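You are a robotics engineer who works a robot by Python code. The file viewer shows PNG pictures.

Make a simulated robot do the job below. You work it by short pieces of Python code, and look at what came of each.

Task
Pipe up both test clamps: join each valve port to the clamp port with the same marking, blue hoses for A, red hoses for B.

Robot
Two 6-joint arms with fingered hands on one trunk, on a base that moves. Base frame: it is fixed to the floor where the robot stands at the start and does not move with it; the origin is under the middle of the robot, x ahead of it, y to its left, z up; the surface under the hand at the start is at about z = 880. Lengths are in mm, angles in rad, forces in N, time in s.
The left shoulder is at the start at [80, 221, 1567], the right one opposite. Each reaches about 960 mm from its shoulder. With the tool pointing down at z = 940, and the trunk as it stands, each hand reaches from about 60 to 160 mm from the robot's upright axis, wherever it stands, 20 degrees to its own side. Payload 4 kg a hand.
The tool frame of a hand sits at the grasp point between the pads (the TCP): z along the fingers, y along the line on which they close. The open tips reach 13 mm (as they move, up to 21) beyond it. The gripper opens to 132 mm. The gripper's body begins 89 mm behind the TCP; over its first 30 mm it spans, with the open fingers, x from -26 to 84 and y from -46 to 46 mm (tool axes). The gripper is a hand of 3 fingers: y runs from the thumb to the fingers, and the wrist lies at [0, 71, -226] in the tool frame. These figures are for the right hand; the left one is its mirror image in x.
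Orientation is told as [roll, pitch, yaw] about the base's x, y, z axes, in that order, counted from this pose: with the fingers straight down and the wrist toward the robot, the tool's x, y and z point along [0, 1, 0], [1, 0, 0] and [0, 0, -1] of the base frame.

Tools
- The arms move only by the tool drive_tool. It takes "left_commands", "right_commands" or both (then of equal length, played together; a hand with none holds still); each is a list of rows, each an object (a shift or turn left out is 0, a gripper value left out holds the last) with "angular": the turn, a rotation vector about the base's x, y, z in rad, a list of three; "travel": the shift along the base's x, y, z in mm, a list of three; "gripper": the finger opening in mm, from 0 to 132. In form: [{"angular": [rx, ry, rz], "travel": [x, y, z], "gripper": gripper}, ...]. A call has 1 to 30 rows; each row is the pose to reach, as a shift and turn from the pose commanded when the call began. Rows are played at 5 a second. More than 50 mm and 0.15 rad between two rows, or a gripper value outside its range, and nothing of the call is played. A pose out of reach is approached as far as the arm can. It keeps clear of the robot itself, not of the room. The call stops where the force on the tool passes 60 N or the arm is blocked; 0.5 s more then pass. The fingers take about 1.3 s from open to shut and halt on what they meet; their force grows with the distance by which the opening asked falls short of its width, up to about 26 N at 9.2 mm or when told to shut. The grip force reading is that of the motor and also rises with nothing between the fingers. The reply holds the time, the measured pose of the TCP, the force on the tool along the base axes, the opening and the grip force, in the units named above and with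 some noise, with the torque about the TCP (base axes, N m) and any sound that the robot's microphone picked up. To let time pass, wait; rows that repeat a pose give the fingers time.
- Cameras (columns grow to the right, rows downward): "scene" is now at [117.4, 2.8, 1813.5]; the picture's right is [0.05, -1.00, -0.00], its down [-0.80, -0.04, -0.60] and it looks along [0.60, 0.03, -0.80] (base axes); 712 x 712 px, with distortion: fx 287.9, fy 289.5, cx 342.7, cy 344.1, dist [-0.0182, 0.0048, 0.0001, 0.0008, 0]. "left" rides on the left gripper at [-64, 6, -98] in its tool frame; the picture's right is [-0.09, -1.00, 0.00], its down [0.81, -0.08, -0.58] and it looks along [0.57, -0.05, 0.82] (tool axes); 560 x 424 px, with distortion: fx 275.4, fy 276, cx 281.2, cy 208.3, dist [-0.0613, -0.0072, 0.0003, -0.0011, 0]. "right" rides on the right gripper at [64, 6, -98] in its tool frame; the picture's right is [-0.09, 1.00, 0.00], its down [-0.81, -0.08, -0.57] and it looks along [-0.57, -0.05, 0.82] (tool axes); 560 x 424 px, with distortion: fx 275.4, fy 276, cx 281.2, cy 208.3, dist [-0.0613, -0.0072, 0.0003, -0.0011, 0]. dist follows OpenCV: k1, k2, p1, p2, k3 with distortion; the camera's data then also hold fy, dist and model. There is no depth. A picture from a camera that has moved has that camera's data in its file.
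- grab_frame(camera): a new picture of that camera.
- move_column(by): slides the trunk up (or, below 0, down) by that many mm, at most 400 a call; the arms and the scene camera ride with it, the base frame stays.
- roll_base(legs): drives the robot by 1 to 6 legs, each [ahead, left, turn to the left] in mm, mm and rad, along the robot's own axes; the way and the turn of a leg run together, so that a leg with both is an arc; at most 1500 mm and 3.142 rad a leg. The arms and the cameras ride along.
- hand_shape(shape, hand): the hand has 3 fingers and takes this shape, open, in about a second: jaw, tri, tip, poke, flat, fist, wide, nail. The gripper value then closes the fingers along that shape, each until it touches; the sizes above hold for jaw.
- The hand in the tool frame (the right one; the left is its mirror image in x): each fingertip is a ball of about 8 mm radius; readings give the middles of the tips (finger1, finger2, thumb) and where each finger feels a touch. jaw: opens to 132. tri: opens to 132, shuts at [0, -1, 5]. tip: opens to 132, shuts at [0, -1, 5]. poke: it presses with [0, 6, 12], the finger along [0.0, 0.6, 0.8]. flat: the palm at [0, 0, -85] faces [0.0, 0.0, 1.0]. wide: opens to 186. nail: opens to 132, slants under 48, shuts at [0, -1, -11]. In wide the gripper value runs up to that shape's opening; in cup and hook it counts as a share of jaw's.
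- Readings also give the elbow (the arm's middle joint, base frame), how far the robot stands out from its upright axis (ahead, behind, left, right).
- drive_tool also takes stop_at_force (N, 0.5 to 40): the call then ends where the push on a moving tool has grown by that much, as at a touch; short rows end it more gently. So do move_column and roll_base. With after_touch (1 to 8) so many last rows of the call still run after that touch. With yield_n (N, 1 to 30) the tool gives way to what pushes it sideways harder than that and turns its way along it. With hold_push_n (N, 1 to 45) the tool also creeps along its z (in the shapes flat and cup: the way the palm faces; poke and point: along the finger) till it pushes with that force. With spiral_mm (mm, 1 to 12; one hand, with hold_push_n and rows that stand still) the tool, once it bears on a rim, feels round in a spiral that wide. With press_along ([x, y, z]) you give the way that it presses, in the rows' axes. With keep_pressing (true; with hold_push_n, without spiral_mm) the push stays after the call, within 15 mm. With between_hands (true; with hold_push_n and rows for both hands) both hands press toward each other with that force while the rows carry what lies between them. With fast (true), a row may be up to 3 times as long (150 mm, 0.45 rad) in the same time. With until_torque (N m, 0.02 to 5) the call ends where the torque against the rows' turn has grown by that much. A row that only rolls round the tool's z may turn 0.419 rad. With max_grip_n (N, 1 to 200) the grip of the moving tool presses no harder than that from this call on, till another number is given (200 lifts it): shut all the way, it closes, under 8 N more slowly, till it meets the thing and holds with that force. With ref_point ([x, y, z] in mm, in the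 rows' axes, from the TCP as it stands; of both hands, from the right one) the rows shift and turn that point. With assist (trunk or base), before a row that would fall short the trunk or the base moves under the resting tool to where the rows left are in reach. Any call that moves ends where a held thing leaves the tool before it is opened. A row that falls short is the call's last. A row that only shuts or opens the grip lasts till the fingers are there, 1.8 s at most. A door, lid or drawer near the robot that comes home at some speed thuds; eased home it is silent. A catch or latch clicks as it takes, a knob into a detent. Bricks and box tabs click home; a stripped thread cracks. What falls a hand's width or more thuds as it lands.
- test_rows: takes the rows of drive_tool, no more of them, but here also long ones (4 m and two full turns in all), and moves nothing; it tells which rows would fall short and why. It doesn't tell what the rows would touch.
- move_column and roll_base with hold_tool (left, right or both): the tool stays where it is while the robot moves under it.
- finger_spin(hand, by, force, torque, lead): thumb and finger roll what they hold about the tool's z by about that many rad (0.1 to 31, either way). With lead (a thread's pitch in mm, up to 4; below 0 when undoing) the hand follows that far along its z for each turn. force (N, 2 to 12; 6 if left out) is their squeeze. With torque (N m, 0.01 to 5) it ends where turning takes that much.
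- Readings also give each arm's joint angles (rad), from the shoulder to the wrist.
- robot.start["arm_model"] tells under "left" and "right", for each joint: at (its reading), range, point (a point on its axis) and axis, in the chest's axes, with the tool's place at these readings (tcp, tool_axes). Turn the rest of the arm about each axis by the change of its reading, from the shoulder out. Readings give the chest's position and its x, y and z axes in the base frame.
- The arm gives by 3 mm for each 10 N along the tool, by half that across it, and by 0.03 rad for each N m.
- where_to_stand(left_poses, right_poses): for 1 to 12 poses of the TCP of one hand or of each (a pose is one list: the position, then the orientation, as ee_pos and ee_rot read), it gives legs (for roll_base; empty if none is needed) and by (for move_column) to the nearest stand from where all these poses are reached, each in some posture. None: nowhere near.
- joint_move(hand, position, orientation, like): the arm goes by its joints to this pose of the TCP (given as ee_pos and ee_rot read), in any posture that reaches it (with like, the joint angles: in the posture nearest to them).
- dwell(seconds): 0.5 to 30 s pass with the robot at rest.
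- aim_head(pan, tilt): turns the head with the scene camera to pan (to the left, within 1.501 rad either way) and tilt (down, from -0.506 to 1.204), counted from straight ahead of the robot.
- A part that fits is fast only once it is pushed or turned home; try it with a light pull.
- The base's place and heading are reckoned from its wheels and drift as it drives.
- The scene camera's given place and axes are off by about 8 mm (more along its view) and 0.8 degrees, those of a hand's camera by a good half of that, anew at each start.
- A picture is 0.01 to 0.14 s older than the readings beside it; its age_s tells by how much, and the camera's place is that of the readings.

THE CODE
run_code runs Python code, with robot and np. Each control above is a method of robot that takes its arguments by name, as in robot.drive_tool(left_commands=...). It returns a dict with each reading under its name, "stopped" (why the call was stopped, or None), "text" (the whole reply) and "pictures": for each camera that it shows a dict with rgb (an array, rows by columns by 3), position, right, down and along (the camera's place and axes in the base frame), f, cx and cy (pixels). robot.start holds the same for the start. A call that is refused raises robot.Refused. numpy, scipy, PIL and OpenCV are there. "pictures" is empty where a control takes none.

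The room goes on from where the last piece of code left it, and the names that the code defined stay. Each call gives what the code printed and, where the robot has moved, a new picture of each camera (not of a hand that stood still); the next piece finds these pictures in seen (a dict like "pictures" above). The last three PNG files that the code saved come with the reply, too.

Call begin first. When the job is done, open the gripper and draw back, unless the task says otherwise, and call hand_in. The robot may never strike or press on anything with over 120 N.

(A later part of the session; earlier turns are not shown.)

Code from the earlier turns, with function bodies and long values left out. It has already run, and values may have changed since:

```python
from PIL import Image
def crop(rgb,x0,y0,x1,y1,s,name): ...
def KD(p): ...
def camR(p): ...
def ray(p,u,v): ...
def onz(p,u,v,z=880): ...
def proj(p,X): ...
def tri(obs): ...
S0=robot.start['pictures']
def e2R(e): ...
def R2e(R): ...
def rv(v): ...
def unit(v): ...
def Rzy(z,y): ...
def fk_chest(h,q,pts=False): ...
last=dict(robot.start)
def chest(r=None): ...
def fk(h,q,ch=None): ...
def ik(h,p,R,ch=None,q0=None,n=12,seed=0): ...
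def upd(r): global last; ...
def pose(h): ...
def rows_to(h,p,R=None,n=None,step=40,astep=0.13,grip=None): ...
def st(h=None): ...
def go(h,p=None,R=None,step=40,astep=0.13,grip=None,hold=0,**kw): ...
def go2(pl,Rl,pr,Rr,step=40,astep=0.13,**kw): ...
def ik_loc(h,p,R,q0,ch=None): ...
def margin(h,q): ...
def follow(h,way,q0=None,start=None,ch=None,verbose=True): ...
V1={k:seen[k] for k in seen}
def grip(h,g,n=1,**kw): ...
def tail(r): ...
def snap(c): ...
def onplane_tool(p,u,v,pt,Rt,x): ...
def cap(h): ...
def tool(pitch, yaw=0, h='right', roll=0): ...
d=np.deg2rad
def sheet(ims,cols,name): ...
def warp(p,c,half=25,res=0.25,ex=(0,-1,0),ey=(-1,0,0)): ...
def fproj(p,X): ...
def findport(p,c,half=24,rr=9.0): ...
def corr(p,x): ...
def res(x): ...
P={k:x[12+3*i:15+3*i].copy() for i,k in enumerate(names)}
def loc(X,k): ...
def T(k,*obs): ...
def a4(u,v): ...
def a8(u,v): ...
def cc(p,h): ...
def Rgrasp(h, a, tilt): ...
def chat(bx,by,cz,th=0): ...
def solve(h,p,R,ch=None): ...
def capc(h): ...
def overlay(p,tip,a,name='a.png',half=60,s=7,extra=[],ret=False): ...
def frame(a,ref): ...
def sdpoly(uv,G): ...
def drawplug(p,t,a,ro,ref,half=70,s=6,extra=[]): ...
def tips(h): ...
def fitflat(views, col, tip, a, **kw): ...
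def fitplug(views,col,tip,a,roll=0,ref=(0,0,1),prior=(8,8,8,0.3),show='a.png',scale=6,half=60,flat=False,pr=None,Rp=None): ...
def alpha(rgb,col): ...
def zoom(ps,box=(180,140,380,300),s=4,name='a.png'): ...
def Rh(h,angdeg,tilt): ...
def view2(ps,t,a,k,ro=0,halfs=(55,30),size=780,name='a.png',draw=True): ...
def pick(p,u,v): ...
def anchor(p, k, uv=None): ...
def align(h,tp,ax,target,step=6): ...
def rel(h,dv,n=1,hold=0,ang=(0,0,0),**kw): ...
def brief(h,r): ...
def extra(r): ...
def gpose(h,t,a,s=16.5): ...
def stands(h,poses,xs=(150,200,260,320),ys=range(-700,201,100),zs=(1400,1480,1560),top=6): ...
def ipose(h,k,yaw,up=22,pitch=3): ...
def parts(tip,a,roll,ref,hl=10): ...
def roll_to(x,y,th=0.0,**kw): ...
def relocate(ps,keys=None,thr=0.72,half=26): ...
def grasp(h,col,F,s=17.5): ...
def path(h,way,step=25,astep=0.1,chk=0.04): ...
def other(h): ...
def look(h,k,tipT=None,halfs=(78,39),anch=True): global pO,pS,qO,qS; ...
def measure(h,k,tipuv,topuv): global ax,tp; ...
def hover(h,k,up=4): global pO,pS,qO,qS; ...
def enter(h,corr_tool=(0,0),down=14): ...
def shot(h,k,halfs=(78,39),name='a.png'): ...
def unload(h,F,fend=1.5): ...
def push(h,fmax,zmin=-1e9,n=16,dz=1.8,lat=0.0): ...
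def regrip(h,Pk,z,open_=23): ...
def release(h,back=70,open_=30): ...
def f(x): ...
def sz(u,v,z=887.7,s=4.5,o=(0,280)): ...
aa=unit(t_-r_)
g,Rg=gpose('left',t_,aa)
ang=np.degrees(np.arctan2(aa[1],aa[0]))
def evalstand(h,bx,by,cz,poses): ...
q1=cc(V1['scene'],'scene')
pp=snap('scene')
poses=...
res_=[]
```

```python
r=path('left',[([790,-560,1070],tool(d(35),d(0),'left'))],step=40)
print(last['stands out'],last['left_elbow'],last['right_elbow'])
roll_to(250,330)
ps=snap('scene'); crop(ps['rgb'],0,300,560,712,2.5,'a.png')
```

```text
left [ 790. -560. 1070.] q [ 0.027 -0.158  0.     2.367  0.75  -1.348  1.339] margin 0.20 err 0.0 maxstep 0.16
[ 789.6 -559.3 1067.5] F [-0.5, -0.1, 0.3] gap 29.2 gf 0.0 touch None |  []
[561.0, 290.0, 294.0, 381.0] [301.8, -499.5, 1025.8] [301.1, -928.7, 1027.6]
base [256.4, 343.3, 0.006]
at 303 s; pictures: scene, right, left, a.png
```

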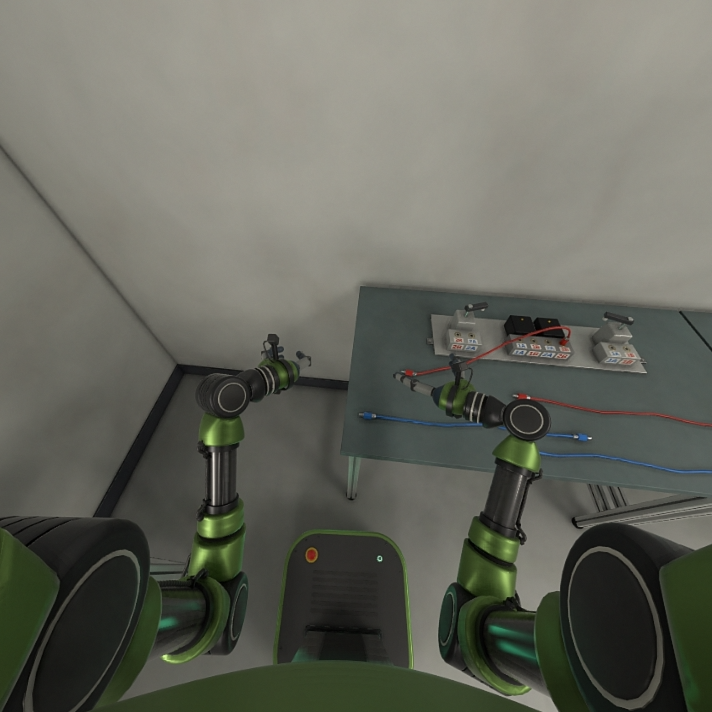

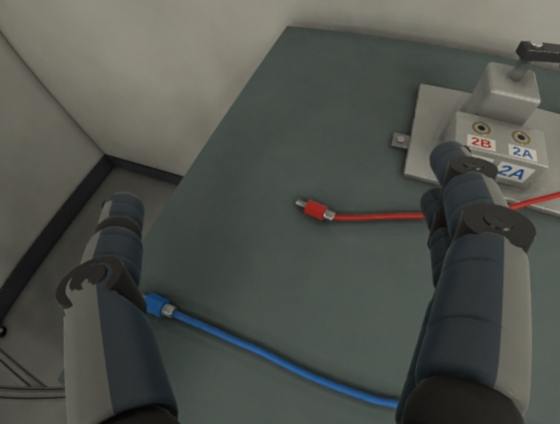

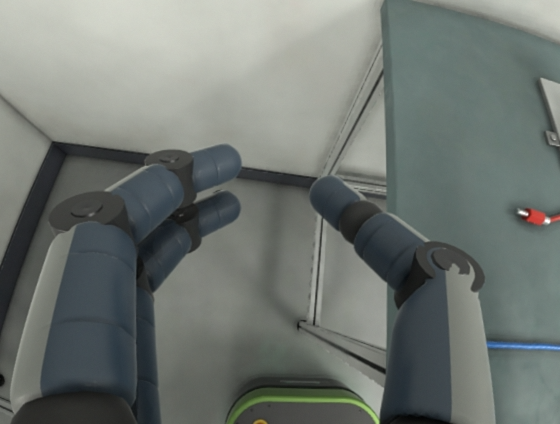

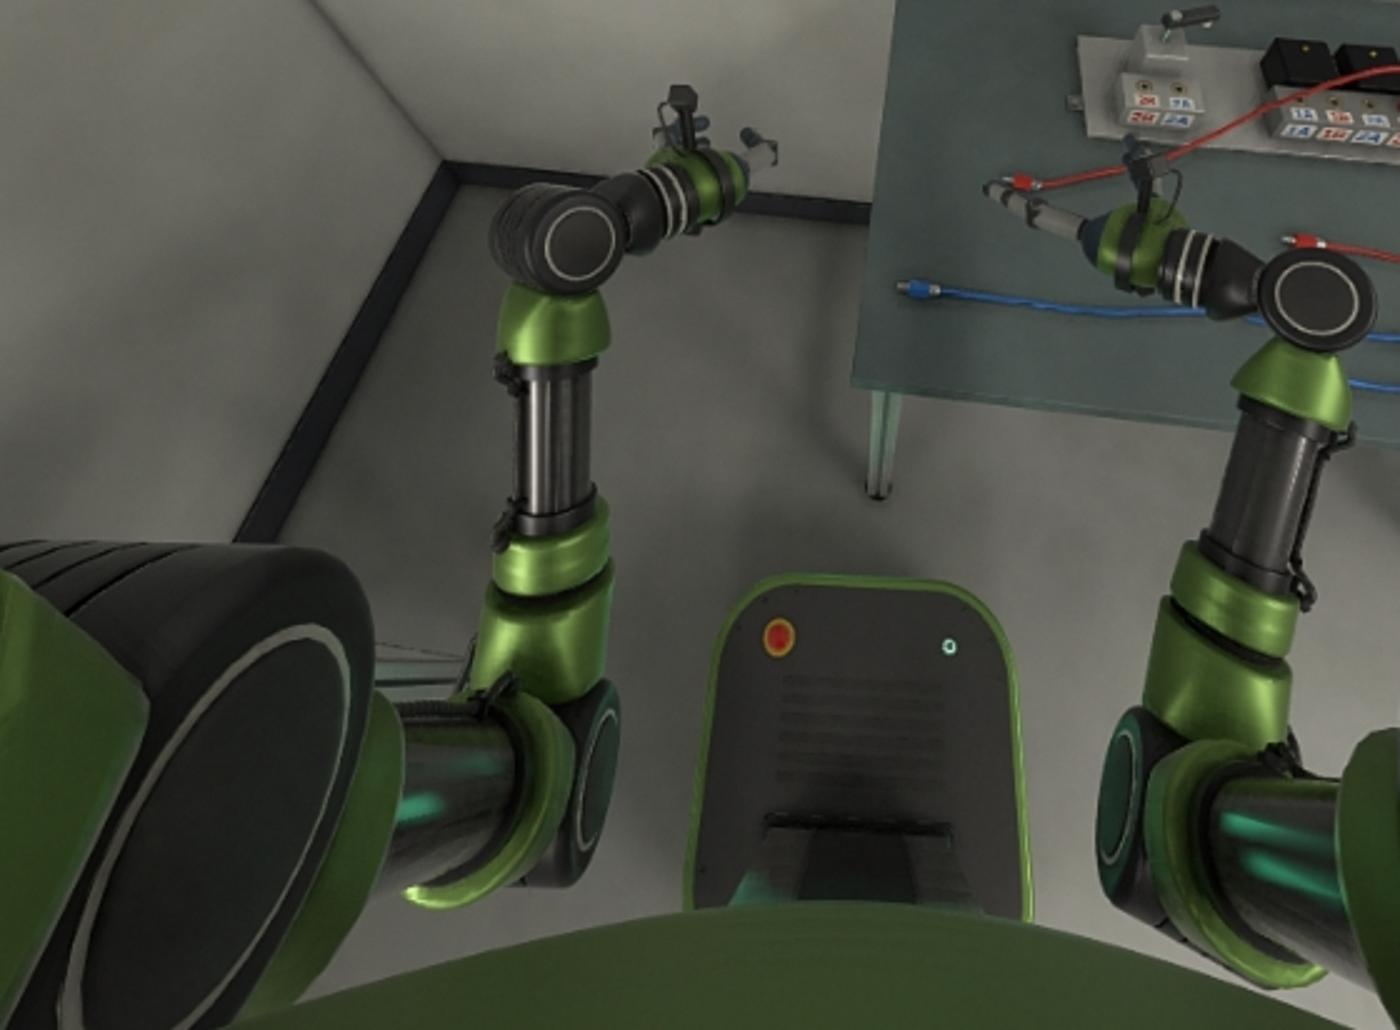

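```python
p1=capc('right'); relocate([p1],['c2B','c2A'],half=34)
t0_=onz(p1,297,203,887.7); r0_=onz(p1,335,217,887.7)
F1=fitflat([p1],'red',t0_,t0_-r0_,half=40,scale=8); ang=np.degrees(np.arctan2(F1[1][1],F1[1][0])); print(F1,ang)
qs=cc(ps,'scene')
print('leg',onz(qs,351,500,0),'table corner',onz(qs,341,454,880),'base front',onz(qs,345,529,200),'base sides',onz(qs,274,650,200),onz(qs,412,650,200),onz(qs,274,650,0))
g,Rg=gpose('right',*F1[:2])
for bx,by in [(330,520),(345,545),(345,565),(370,545)]:
    ch=chat(bx,by,1401)
    print(bx,by,[solve('right',p,R,ch) for p,R in [(g,Rg),(g+[0,0,40],Rg),ipose('right','c2B',0,0)]])
```

```text
c2B 0.76 [ 1.5  19.25  0.  ]
shift [ 1.5  19.25  0.  ]
(array([872.34 , 191.721, 887.7  ]), array([0.163, 0.987, 0.   ]), np.float64(-0.14475005083728673), 0.07484771904625971) 80.60551664064542
leg [649.231 322.944   0.   ] table corner [608.582 363.922 880.   ] base front [503.391 347.694 200.   ] base sides [127.33  582.678 200.   ] [152.48   95.841 200.   ] [ 93.418 615.547   0.   ]
330 520 [array([ 0.316,  0.097,  0.   ,  1.84 ,  0.102, -1.25 ,  2.992]), array([ 0.316,  0.131,  0.   ,  1.921,  0.099, -1.364,  3.004]), array([ 0.806,  0.38 ,  0.   ,  1.019,  1.54 , -1.499, -0.133])]
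345 545 [array([ 0.387,  0.083,  0.   ,  1.857,  0.149, -1.261,  2.924]), array([ 0.387,  0.117,  0.   ,  1.938,  0.145, -1.375,  2.941]), array([ 0.861,  0.41 ,  0.   ,  0.972,  1.531, -1.552, -0.152])]
345 565 [array([ 0.432,  0.104,  0.   ,  1.832,  0.179, -1.264,  2.879]), array([ 0.432,  0.137,  0.   ,  1.913,  0.173, -1.376,  2.9  ]), array([ 0.886,  0.469,  0.   ,  0.878,  1.526, -1.575, -0.188])]
370 545 [array([ 0.412,  0.024,  0.   ,  1.927,  0.165, -1.276,  2.901]), array([ 0.412,  0.059,  0.   ,  2.009,  0.16 , -1.391,  2.921]), array([ 0.899,  0.354,  0.   ,  1.059,  1.525, -1.591, -0.123])]
at 303 s; pictures: scene, a.png
```

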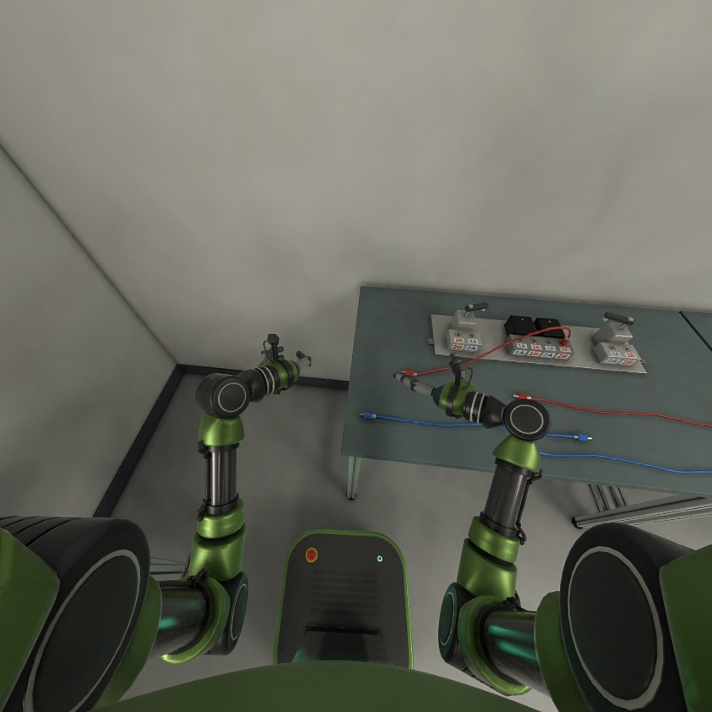

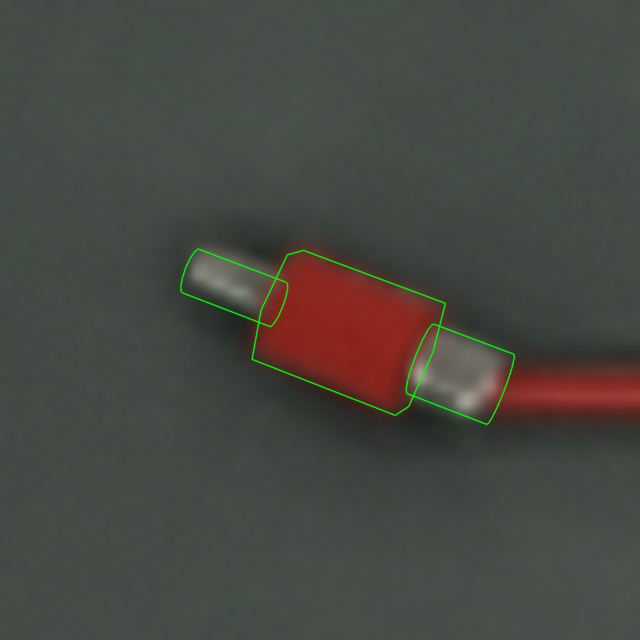

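```python
roll_to(345,560); print(last['stands out'])
way=[([840,300,1040],Rh('right',135,-35)),(g+[0,0,85],Rh('right',ang+3,0))]
r=path('right',way,step=35,astep=0.13,chk=0.02); grip('right',40)
p1=capc('right'); F1=fitflat([p1],'red',F1[0],F1[1]); print(F1); st('right')
```

```text
base [343.8, 566.4, 0.014]
[561.0, 290.0, 294.0, 381.0]
right [ 840.  300. 1040.] q [ 0.011 -0.114  0.     2.415  0.145 -1.421  2.175] margin 0.12 err 0.0 maxstep 0.18
right [867.41  161.926 980.   ] q [ 0.442  0.192  0.     1.987  0.202 -1.51   2.881] margin 0.12 err 0.0 maxstep 0.09
[867.1 160.  978.7] F [0.1, 0.7, 0.0] gap 132.4 gf 0.1 touch None |  []
  >> None | left_mean force: [0.09, -0.11, 0.08] | right_mean force: [0.06, 0.38, 0.06]
(array([874.3  , 197.301, 887.696]), array([ 0.169,  0.986, -0.   ]), np.float64(0.011748618614921), 0.10055768540890231)
right pos [866.7 160.  978.5] rot [0.    0.003 3.032] F [-0.2, 0.0, -0.6] T [-0.01, 0.01, 0.02] gap 39.8 gf 0.0 q [0.454, 0.178, 0.0, 2.005, 0.209, -1.51, 2.871]
at 314 s; pictures: scene, right, left, a.png
```

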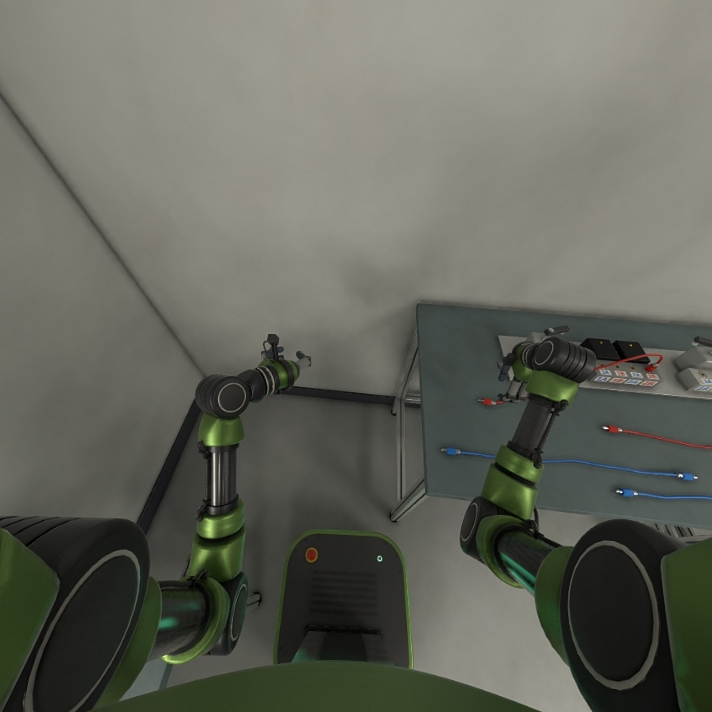

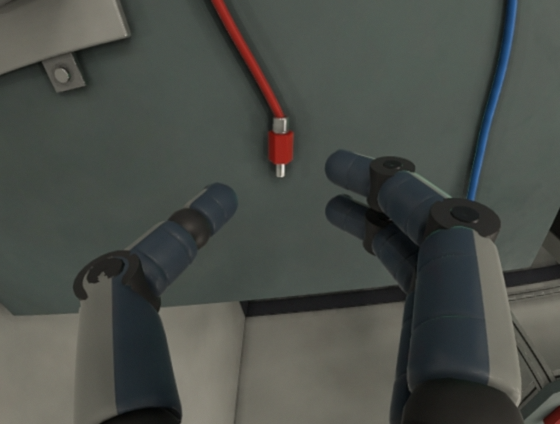

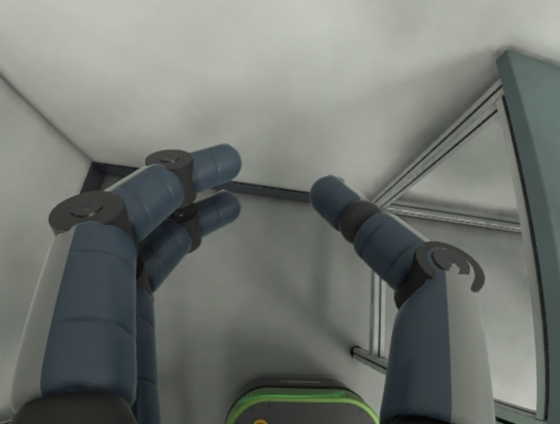

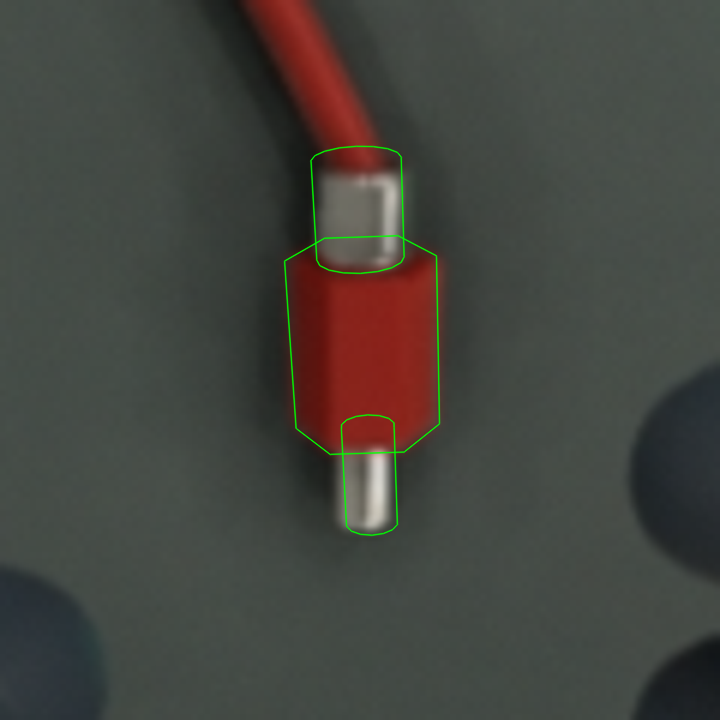

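```python
for k in P: P[k]=P[k]+[2,5.5,0]
F1=grasp('right','red',F1,s=16.0); st('right')
```

```text
fit (array([874.93 , 197.534, 887.695]), array([0.179, 0.984, 0.   ]), np.float64(0.006305780516052222), 0.10908419448002488)
  >> stopped in row 10 (right hand): the force on the tool changed by as much as was asked; the commanded pose now lies on the row's line, as far along as the tool got | stopped in row 10 (right hand): the force on the tool changed by as much as was asked; the commanded pose now lies on the row's line, as far along as the tool got
[870.8 168.7 894.1] F [-0.2, -0.3, 0.1] gap 30.7 gf 0.0 touch None | stopped in row 10 (right hand): the force on the tool changed by as mu []
offset in tool [ 0.593  1.102 -0.9  ]
[870.7 168.  893. ] F [-0.3, -0.51, 4.45] gap 19.5 gf 0.7 touch [[9.7, 13.3, 12.0], [-11.4, 13.4, 11.2], [-1.2, -16.4, 12.9]] |  []
[869.7 169.6 893.5] F [-0.97, 0.73, 4.23] gap 18.6 gf 12.4 touch [[9.7, 10.1, 7.6], [-11.6, 9.0, 7.1], [-0.6, -7.8, 5.1]] |  []
[870.6 167.7 907.1] F [0.0, -0.6, -0.3] gap 18.1 gf 12.1 touch [[9.1, 9.3, 5.8], [-10.8, 7.6, 6.4], [-0.8, -7.6, 4.7]] |  []
right pos [870.6 167.7 907.1] rot [ 0.    -0.001  2.961] F [0.0, -0.6, -0.3] T [0.0, -0.03, -0.03] gap 18.1 gf 12.1 q [0.421, 0.105, 0.0, 1.876, 0.15, -1.299, 2.925]
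at 322 s; pictures: scene, right, b.png, a.png
```

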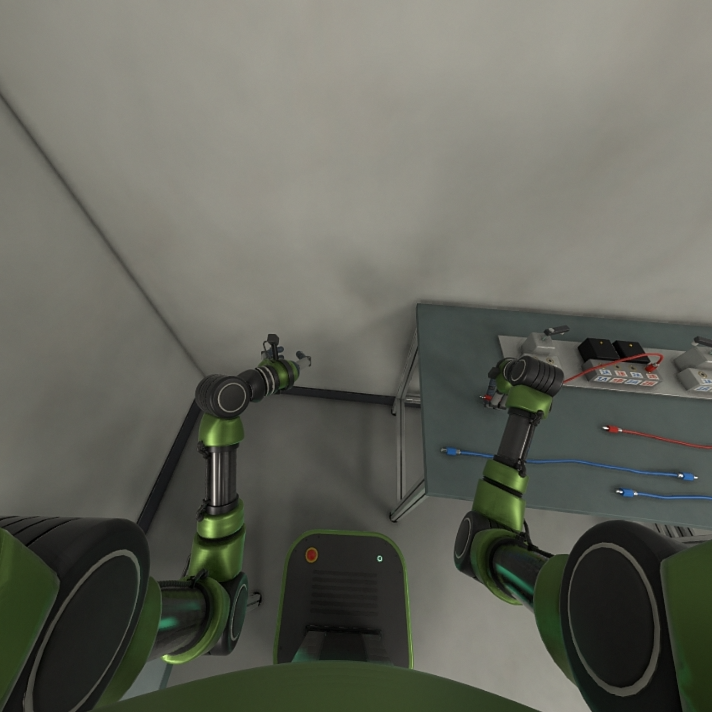

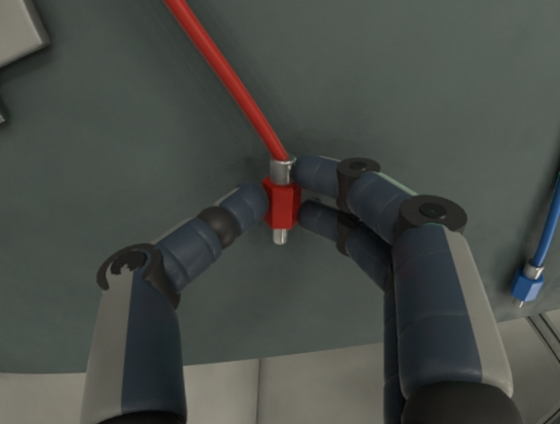

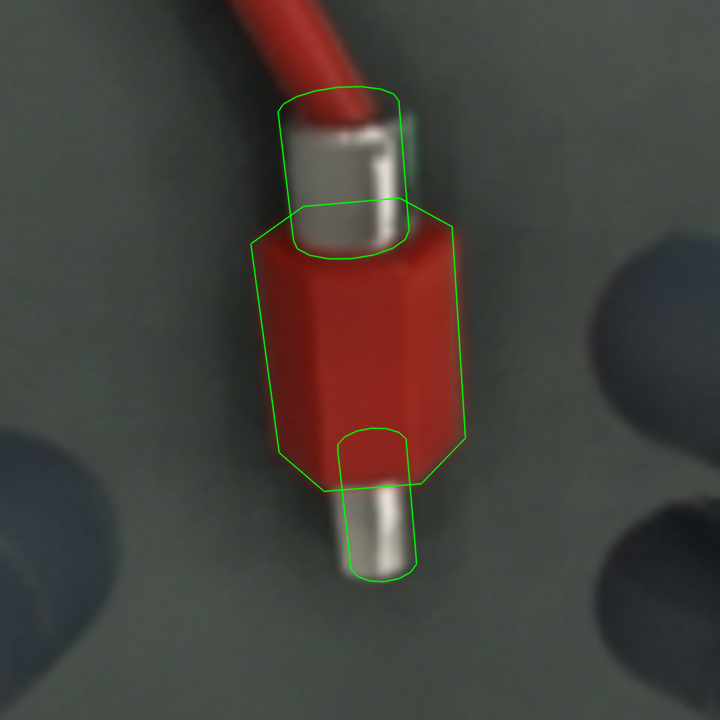

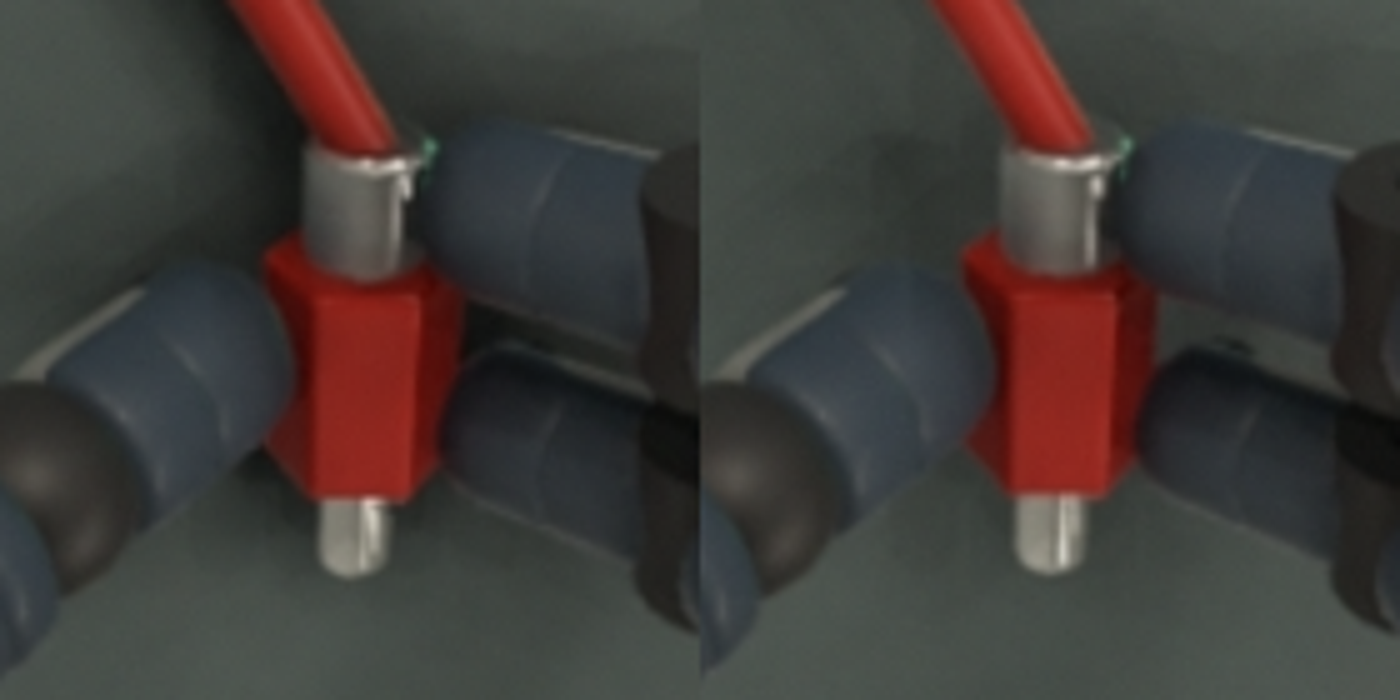

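```python
ph,Ri=ipose('right','c2B',0,22,3); print(ph)
r=path('right',[([865,130,945],Rh('right',90,-12)),([855,60,985],Rh('right',125,-50)),([865,15,1005],Rh('right',165,-80)),([910,12,1000],Ri)],step=20,astep=0.09,chk=0.02)
```

```text
[987.964  11.961 983.016]
right [865. 130. 945.] q [ 0.433  0.132  0.     1.935  0.12  -1.355  2.662] margin 0.21 err 0.0 maxstep 0.13
right [855.  60. 985.] q [ 0.598 -0.099  0.     2.088  0.463 -1.033  1.577] margin 0.48 err 0.0 maxstep 0.23
right [ 865.   15. 1005.] q [ 1.032  0.042  0.     1.683  1.42  -1.487  0.281] margin 0.50 err 0.0 maxstep 0.26
right [ 910.   12. 1000.] q [ 1.007  0.27   0.     1.296  1.528 -1.694  0.025] margin 0.31 err 0.0 maxstep 0.21
[ 909.6   12.2 1000.8] F [-0.6, 0.3, 0.0] gap 14.6 gf 5.0 touch [[9.8, 8.2, 6.8], [-11.1, 8.1, 8.2], [-0.9, -7.8, 6.3]] |  []
at 331 s; pictures: scene, right
```

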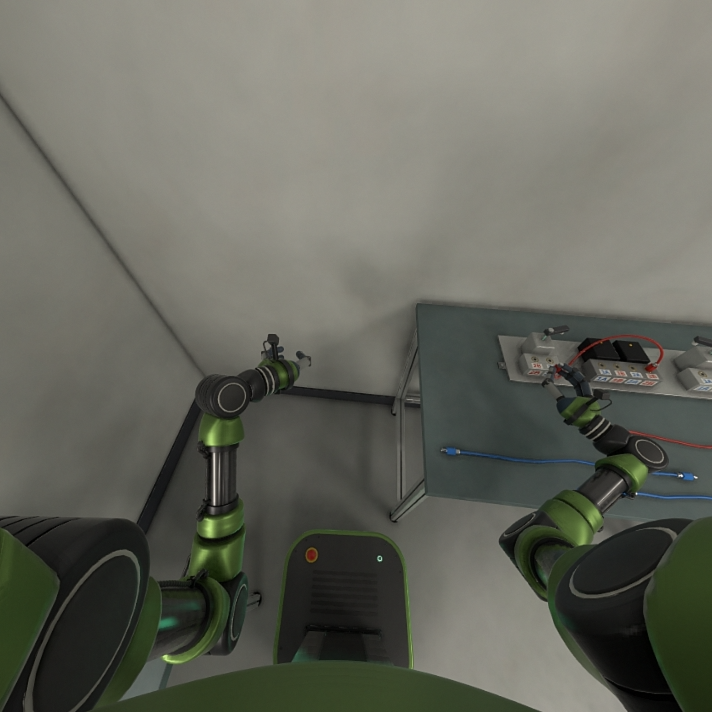

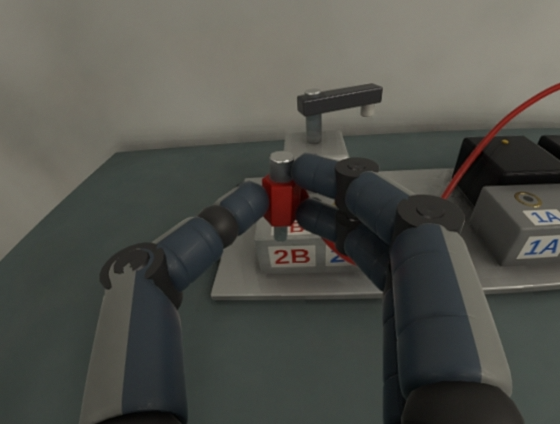

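```python
zoom([seen['right']],box=(220,130,400,290),s=5,name='a.png')
r=path('left',[([860,400,1030],tool(d(15),d(-40),'left')),([850,170,1000],tool(d(3),d(-65),'left'))],step=40,astep=0.13)
pl=capc('left'); c=fproj(pl,pose('right')[0])[0].astype(int); zoom([pl],box=(c[0]-70,c[1]-60,c[0]+70,c[1]+70),s=7,name='b.png')
```

```text
left [ 860.  400. 1030.] q [-0.545 -0.013  0.     1.874  1.117 -0.999  0.671] margin 0.23 err 0.0 maxstep 0.13
left [ 850.  170. 1000.] q [-0.77   0.514  0.     0.925  1.598 -1.074 -0.093] margin 0.82 err 0.0 maxstep 0.28
[850.9 168.9 999.9] F [0.6, -1.1, -0.3] gap 29.2 gf 0.0 touch None |  []
at 336 s; pictures: scene, left, a.png, b.png
```

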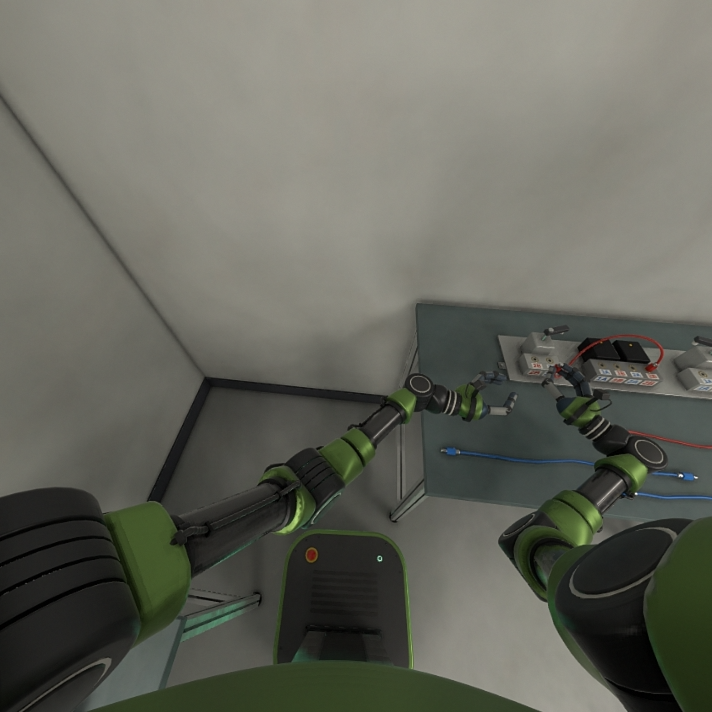

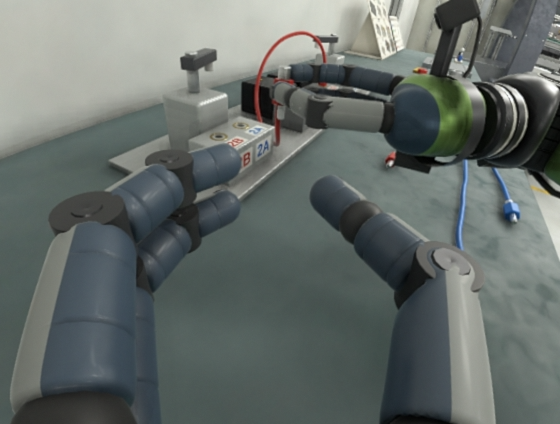

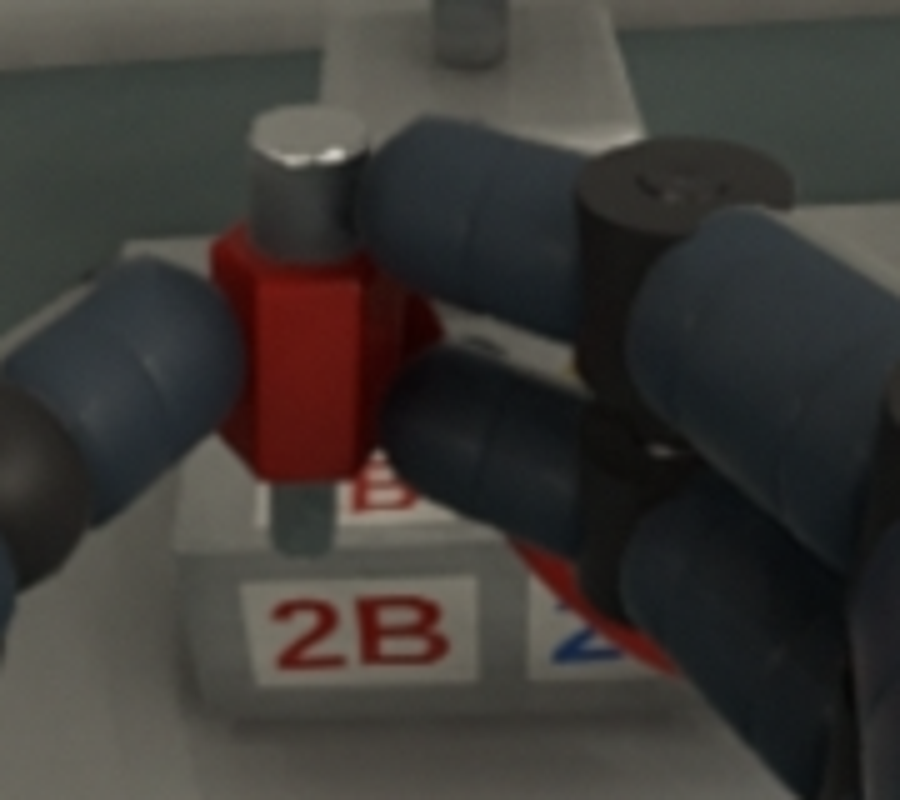

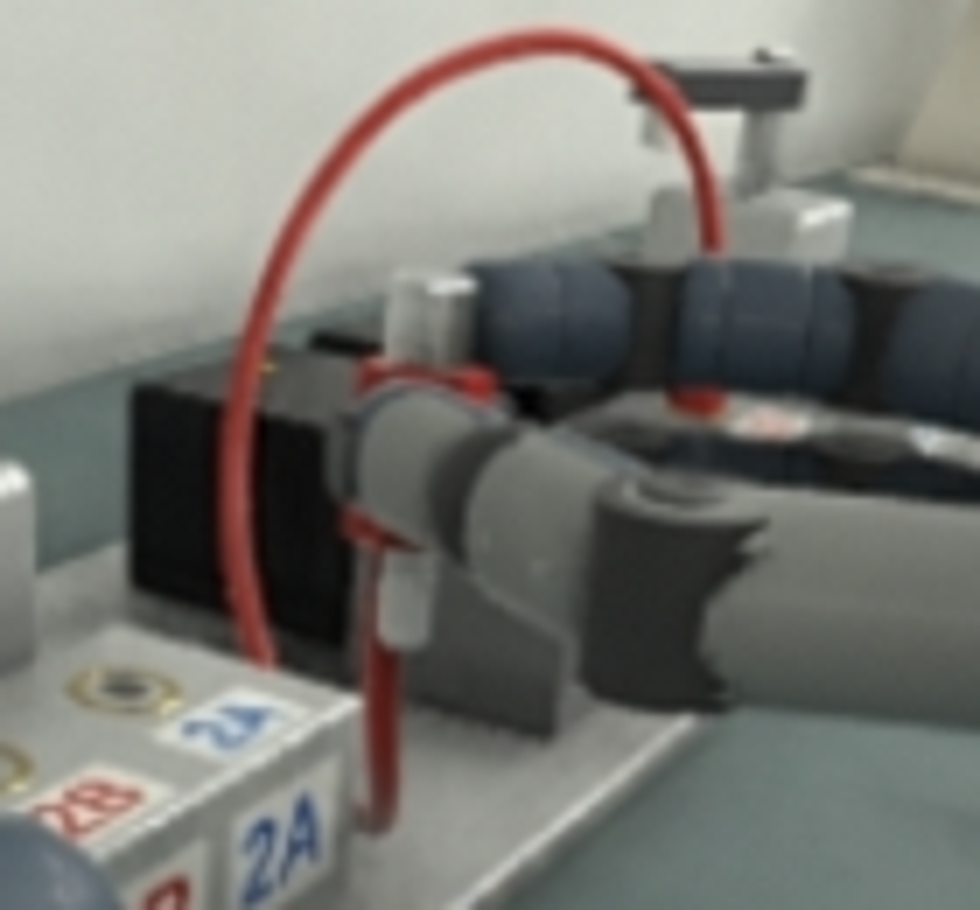

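```python
r=path('right',[([915,20,1045],Ri),([985,20,1045],Ri)],step=15)
pl=capc('left')
```

```text
right [ 915.   20. 1045.] q [ 0.987  0.25   0.     1.459  1.543 -1.679  0.168] margin 0.33 err 0.0 maxstep 0.15
right [ 985.   20. 1045.] q [ 0.875  0.373  0.     1.282  1.528 -1.565  0.118] margin 0.39 err 0.0 maxstep 0.10
STOP stopped in row 5 (right hand): the held thing left the tool; the commanded pose is now the measured one
[ 964.7   19.6 1043.9] F [0.6, 0.4, 0.2] gap 3.5 gf 0.0 touch None | stopped in row 5 (right hand): the held thing left the tool; the comma []
at 339 s; pictures: scene, right
```

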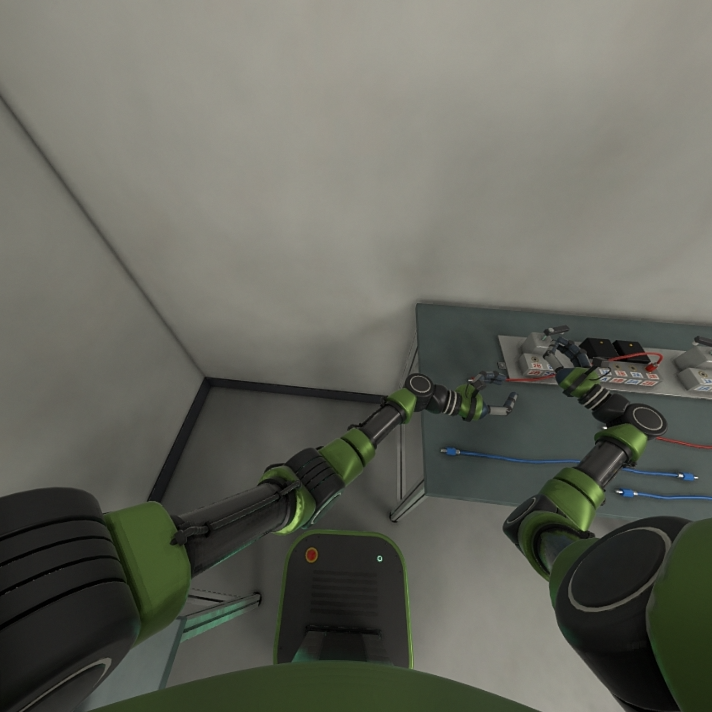

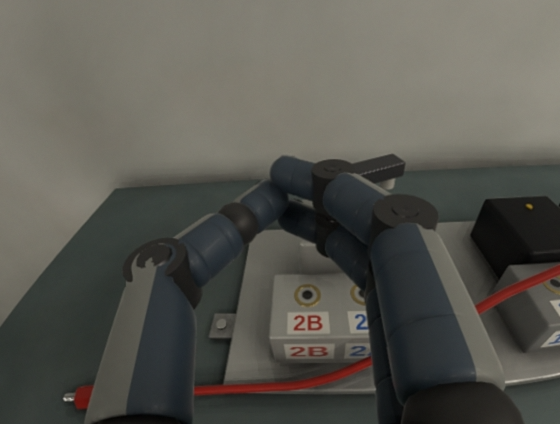

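```python
r=go('right',[860,60,1070],tool(d(20),d(5)),grip=60,step=30); brief('right',r)
r=path('left',[([830,400,1050],tool(d(15),d(-40),'left')),([880,720,1070],tool(d(35),d(0),'left'))],step=40,astep=0.13)
p1=capc('right'); ps=snap('scene'); crop(ps['rgb'],430,300,712,520,5,'a.png')
```

```text
[ 860.2   58.7 1072.4] F [-0.5, 0.1, 0.0] gap 59.0 gf 0.1 touch None |  []
left [ 830.  400. 1050.] q [-0.589 -0.069  0.     1.993  1.055 -0.991  0.76 ] margin 0.57 err 0.0 maxstep 0.29
left [ 880.  720. 1070.] q [ 0.016 -0.155  0.     2.364  0.745 -1.342  1.345] margin 0.20 err 0.0 maxstep 0.11
[ 881.5  718.2 1072.8] F [-0.8, -0.2, 0.1] gap 29.2 gf 0.1 touch None |  []
at 346 s; pictures: scene, right, left, a.png
```

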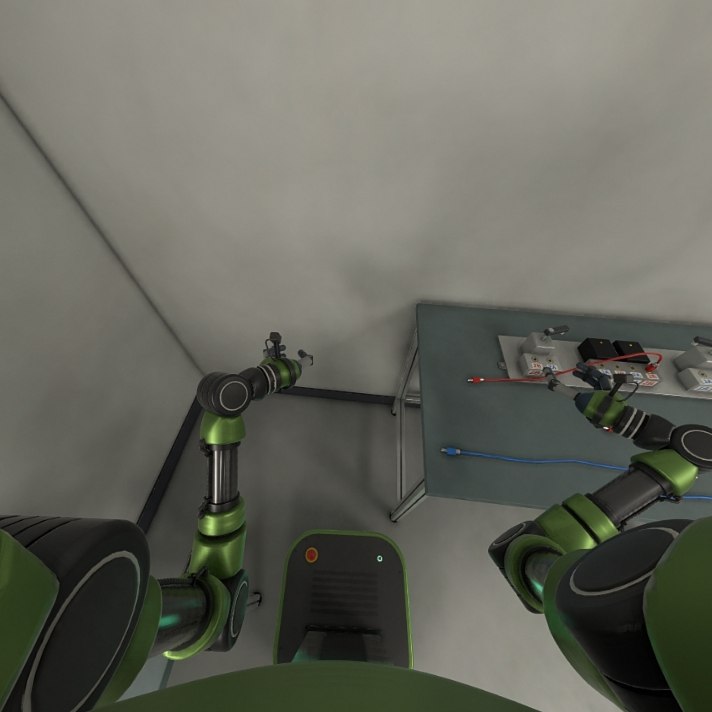

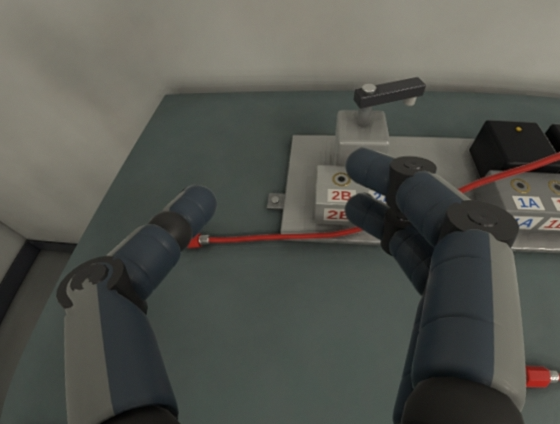

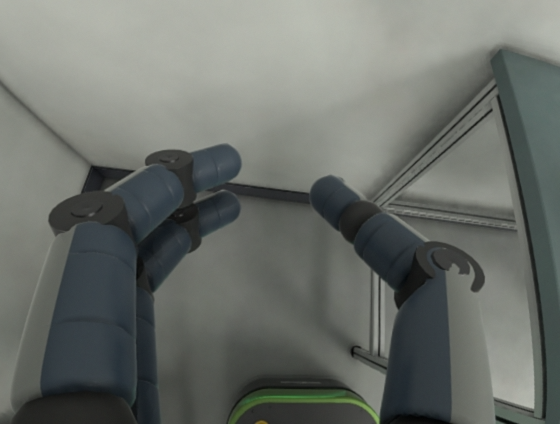

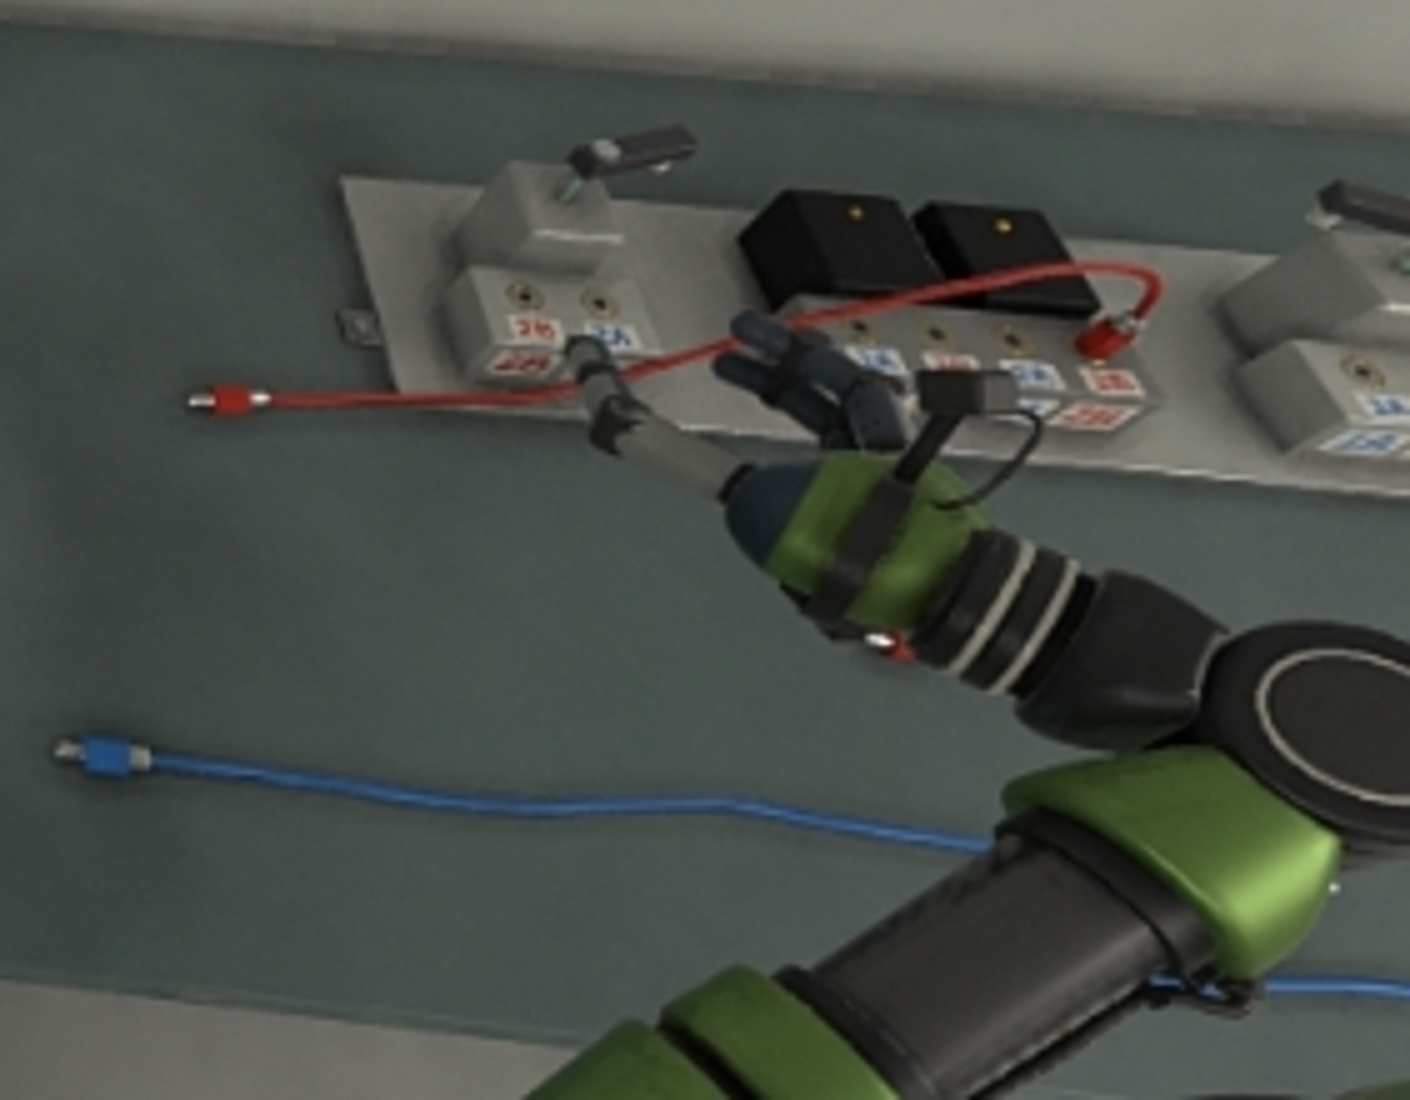

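```python
def tuck(h):
    bx,by,bt=last['robot x, y, heading']; s=1 if h=='left' else -1
    return path(h,[([bx+535,by+s*170,1070],tool(d(30),d(-s*8),h))],step=40,astep=0.13)
r=tuck('right')
roll_to(250,330); roll_to(250,-600)
tB=np.array([677.,-323+5,887.7]); aB=np.array([-0.03,-1,0])
g,Rg=gpose('left',tB,aB)
r=path('left',[([720,-380,1040],Rh('left',-140,-30)),(g+[0,0,90],Rg)],step=35,astep=0.13); grip('left',40)
p1=capc('left')
```

```text
right [ 878.8  396.4 1070. ] q [ 0.164 -0.185  0.     2.333  0.957 -1.403  1.091] margin 0.14 err 0.0 maxstep 0.17
[ 877.4  398.2 1068.8] F [-0.1, -0.4, -0.8] gap 59.3 gf 0.2 touch None |  []
base [250.8, 323.8, 0.011]
base [254.9, -608.7, 0.013]
left [ 720. -380. 1040.] q [-0.084 -0.136  0.     2.472  0.202 -1.514  2.214] margin 0.09 err 0.0 maxstep 0.16
left [ 677.906 -287.814  985.   ] q [ 0.312 -0.089  0.     2.339  0.229 -1.586  2.86 ] margin 0.10 err 0.0 maxstep 0.10
[ 677.5 -287.7  984.9] F [1.0, -0.4, 0.0] gap 29.2 gf 0.0 touch None |  []
  >> None | left_mean force: [-0.22, -0.17, -0.3] | right_mean force: [0.06, -0.29, -0.1]
at 361 s; pictures: scene, right, left
```

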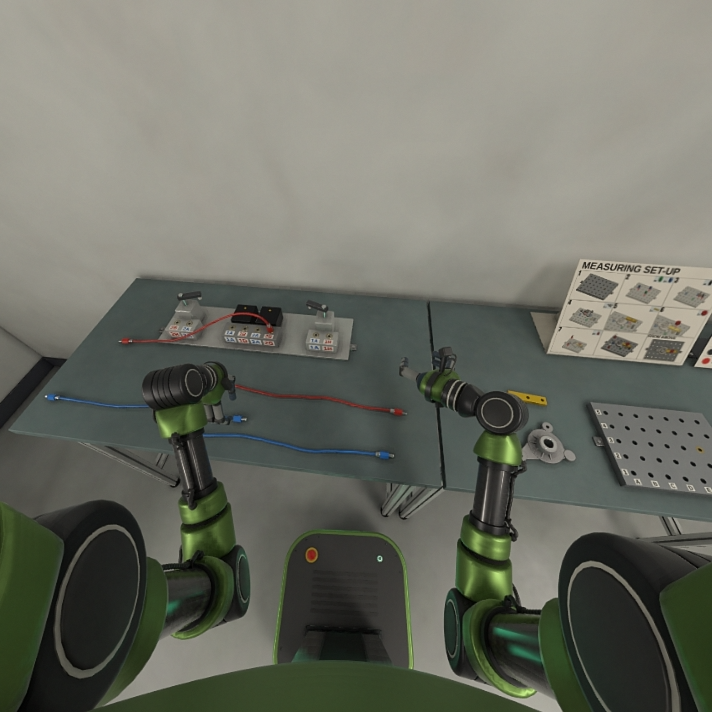

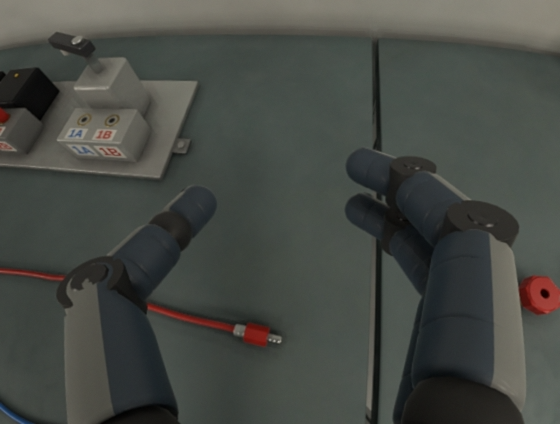

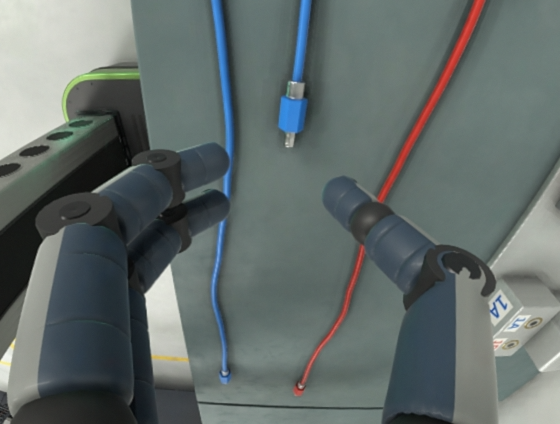

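```python
pr_=capc('right')
P0={k:v.copy() for k,v in P.items()}
X=onz(pr_,84,121,927.2); print('c1A seen',X,'believed',P['c1A'])
sh=X-P['c1A']; sh[2]=0
for k in P: P[k]=P[k]+sh
relocate([pr_],['c1A','c1B'])
t0_=onz(p1,289,146,887.7); r0_=onz(p1,297,83,887.7)
F1=fitflat([p1],'blue',t0_,t0_-r0_,show=None); print(F1)
F1=grasp('left','blue',F1,s=16.0)
r=rel('left',[0,0,45],n=5); brief('left',r)
```

```text
c1A seen [ 967.853 -471.516  927.2  ] believed [ 962.056 -467.21   927.2  ]
(array([ 688.089, -305.744,  887.693]), array([-0.054, -0.999,  0.   ]), np.float64(0.03923694061757192), 0.06726396771988104)
fit (array([ 687.949, -304.88 ,  887.653]), array([-0.054, -0.999, -0.   ]), np.float64(-0.06807683668800586), 0.10420534448174396)
  >> stopped in row 10 (left hand): the force on the tool changed by as much as was asked; the commanded pose now lies on the row's line, as far along as the tool got | left_touch: [[-13.0, 21.4, 15.6], -, -] | stopped in row 10 (left hand): the force on the tool changed by as much as was asked; the commanded pose now lies on the row's line, as far along as the tool got
[ 688.8 -274.   894.3] F [0.4, -0.7, 1.9] gap 29.9 gf 0.1 touch [[-13.0, 21.4, 15.6], None, None] | stopped in row 10 (left hand): the force on the tool changed by as muc []
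offset in tool [ 1.181 -0.805 -0.7  ]
[ 689.2 -273.9  893.9] F [-0.23, 0.2, 5.83] gap 17.2 gf 0.8 touch [[-12.7, 13.3, 14.0], [10.8, 13.9, 12.7], [-0.9, -16.8, 13.4]] |  []
[ 689.5 -274.4  892.7] F [-0.41, 0.11, 4.33] gap 16.1 gf 11.5 touch [[-11.9, 6.8, 5.6], [11.0, 9.5, 7.6], [-0.3, -8.1, 6.0]] |  []
[ 690.2 -273.9  909.8] F [0.1, 0.0, -0.3] gap 16.0 gf 12.2 touch [[-11.8, 6.7, 6.1], [10.9, 8.7, 6.1], [0.2, -8.1, 5.7]] |  []
[ 688.9 -275.1  954.6] F [0.7, 0.8, 0.1] gap 16.0 gf 12.0 touch [[-11.8, 6.9, 6.7], [11.8, 9.1, 5.5], [-0.5, -8.2, 6.2]] |  []
at 372 s; pictures: scene, left, b.png, a.png
```

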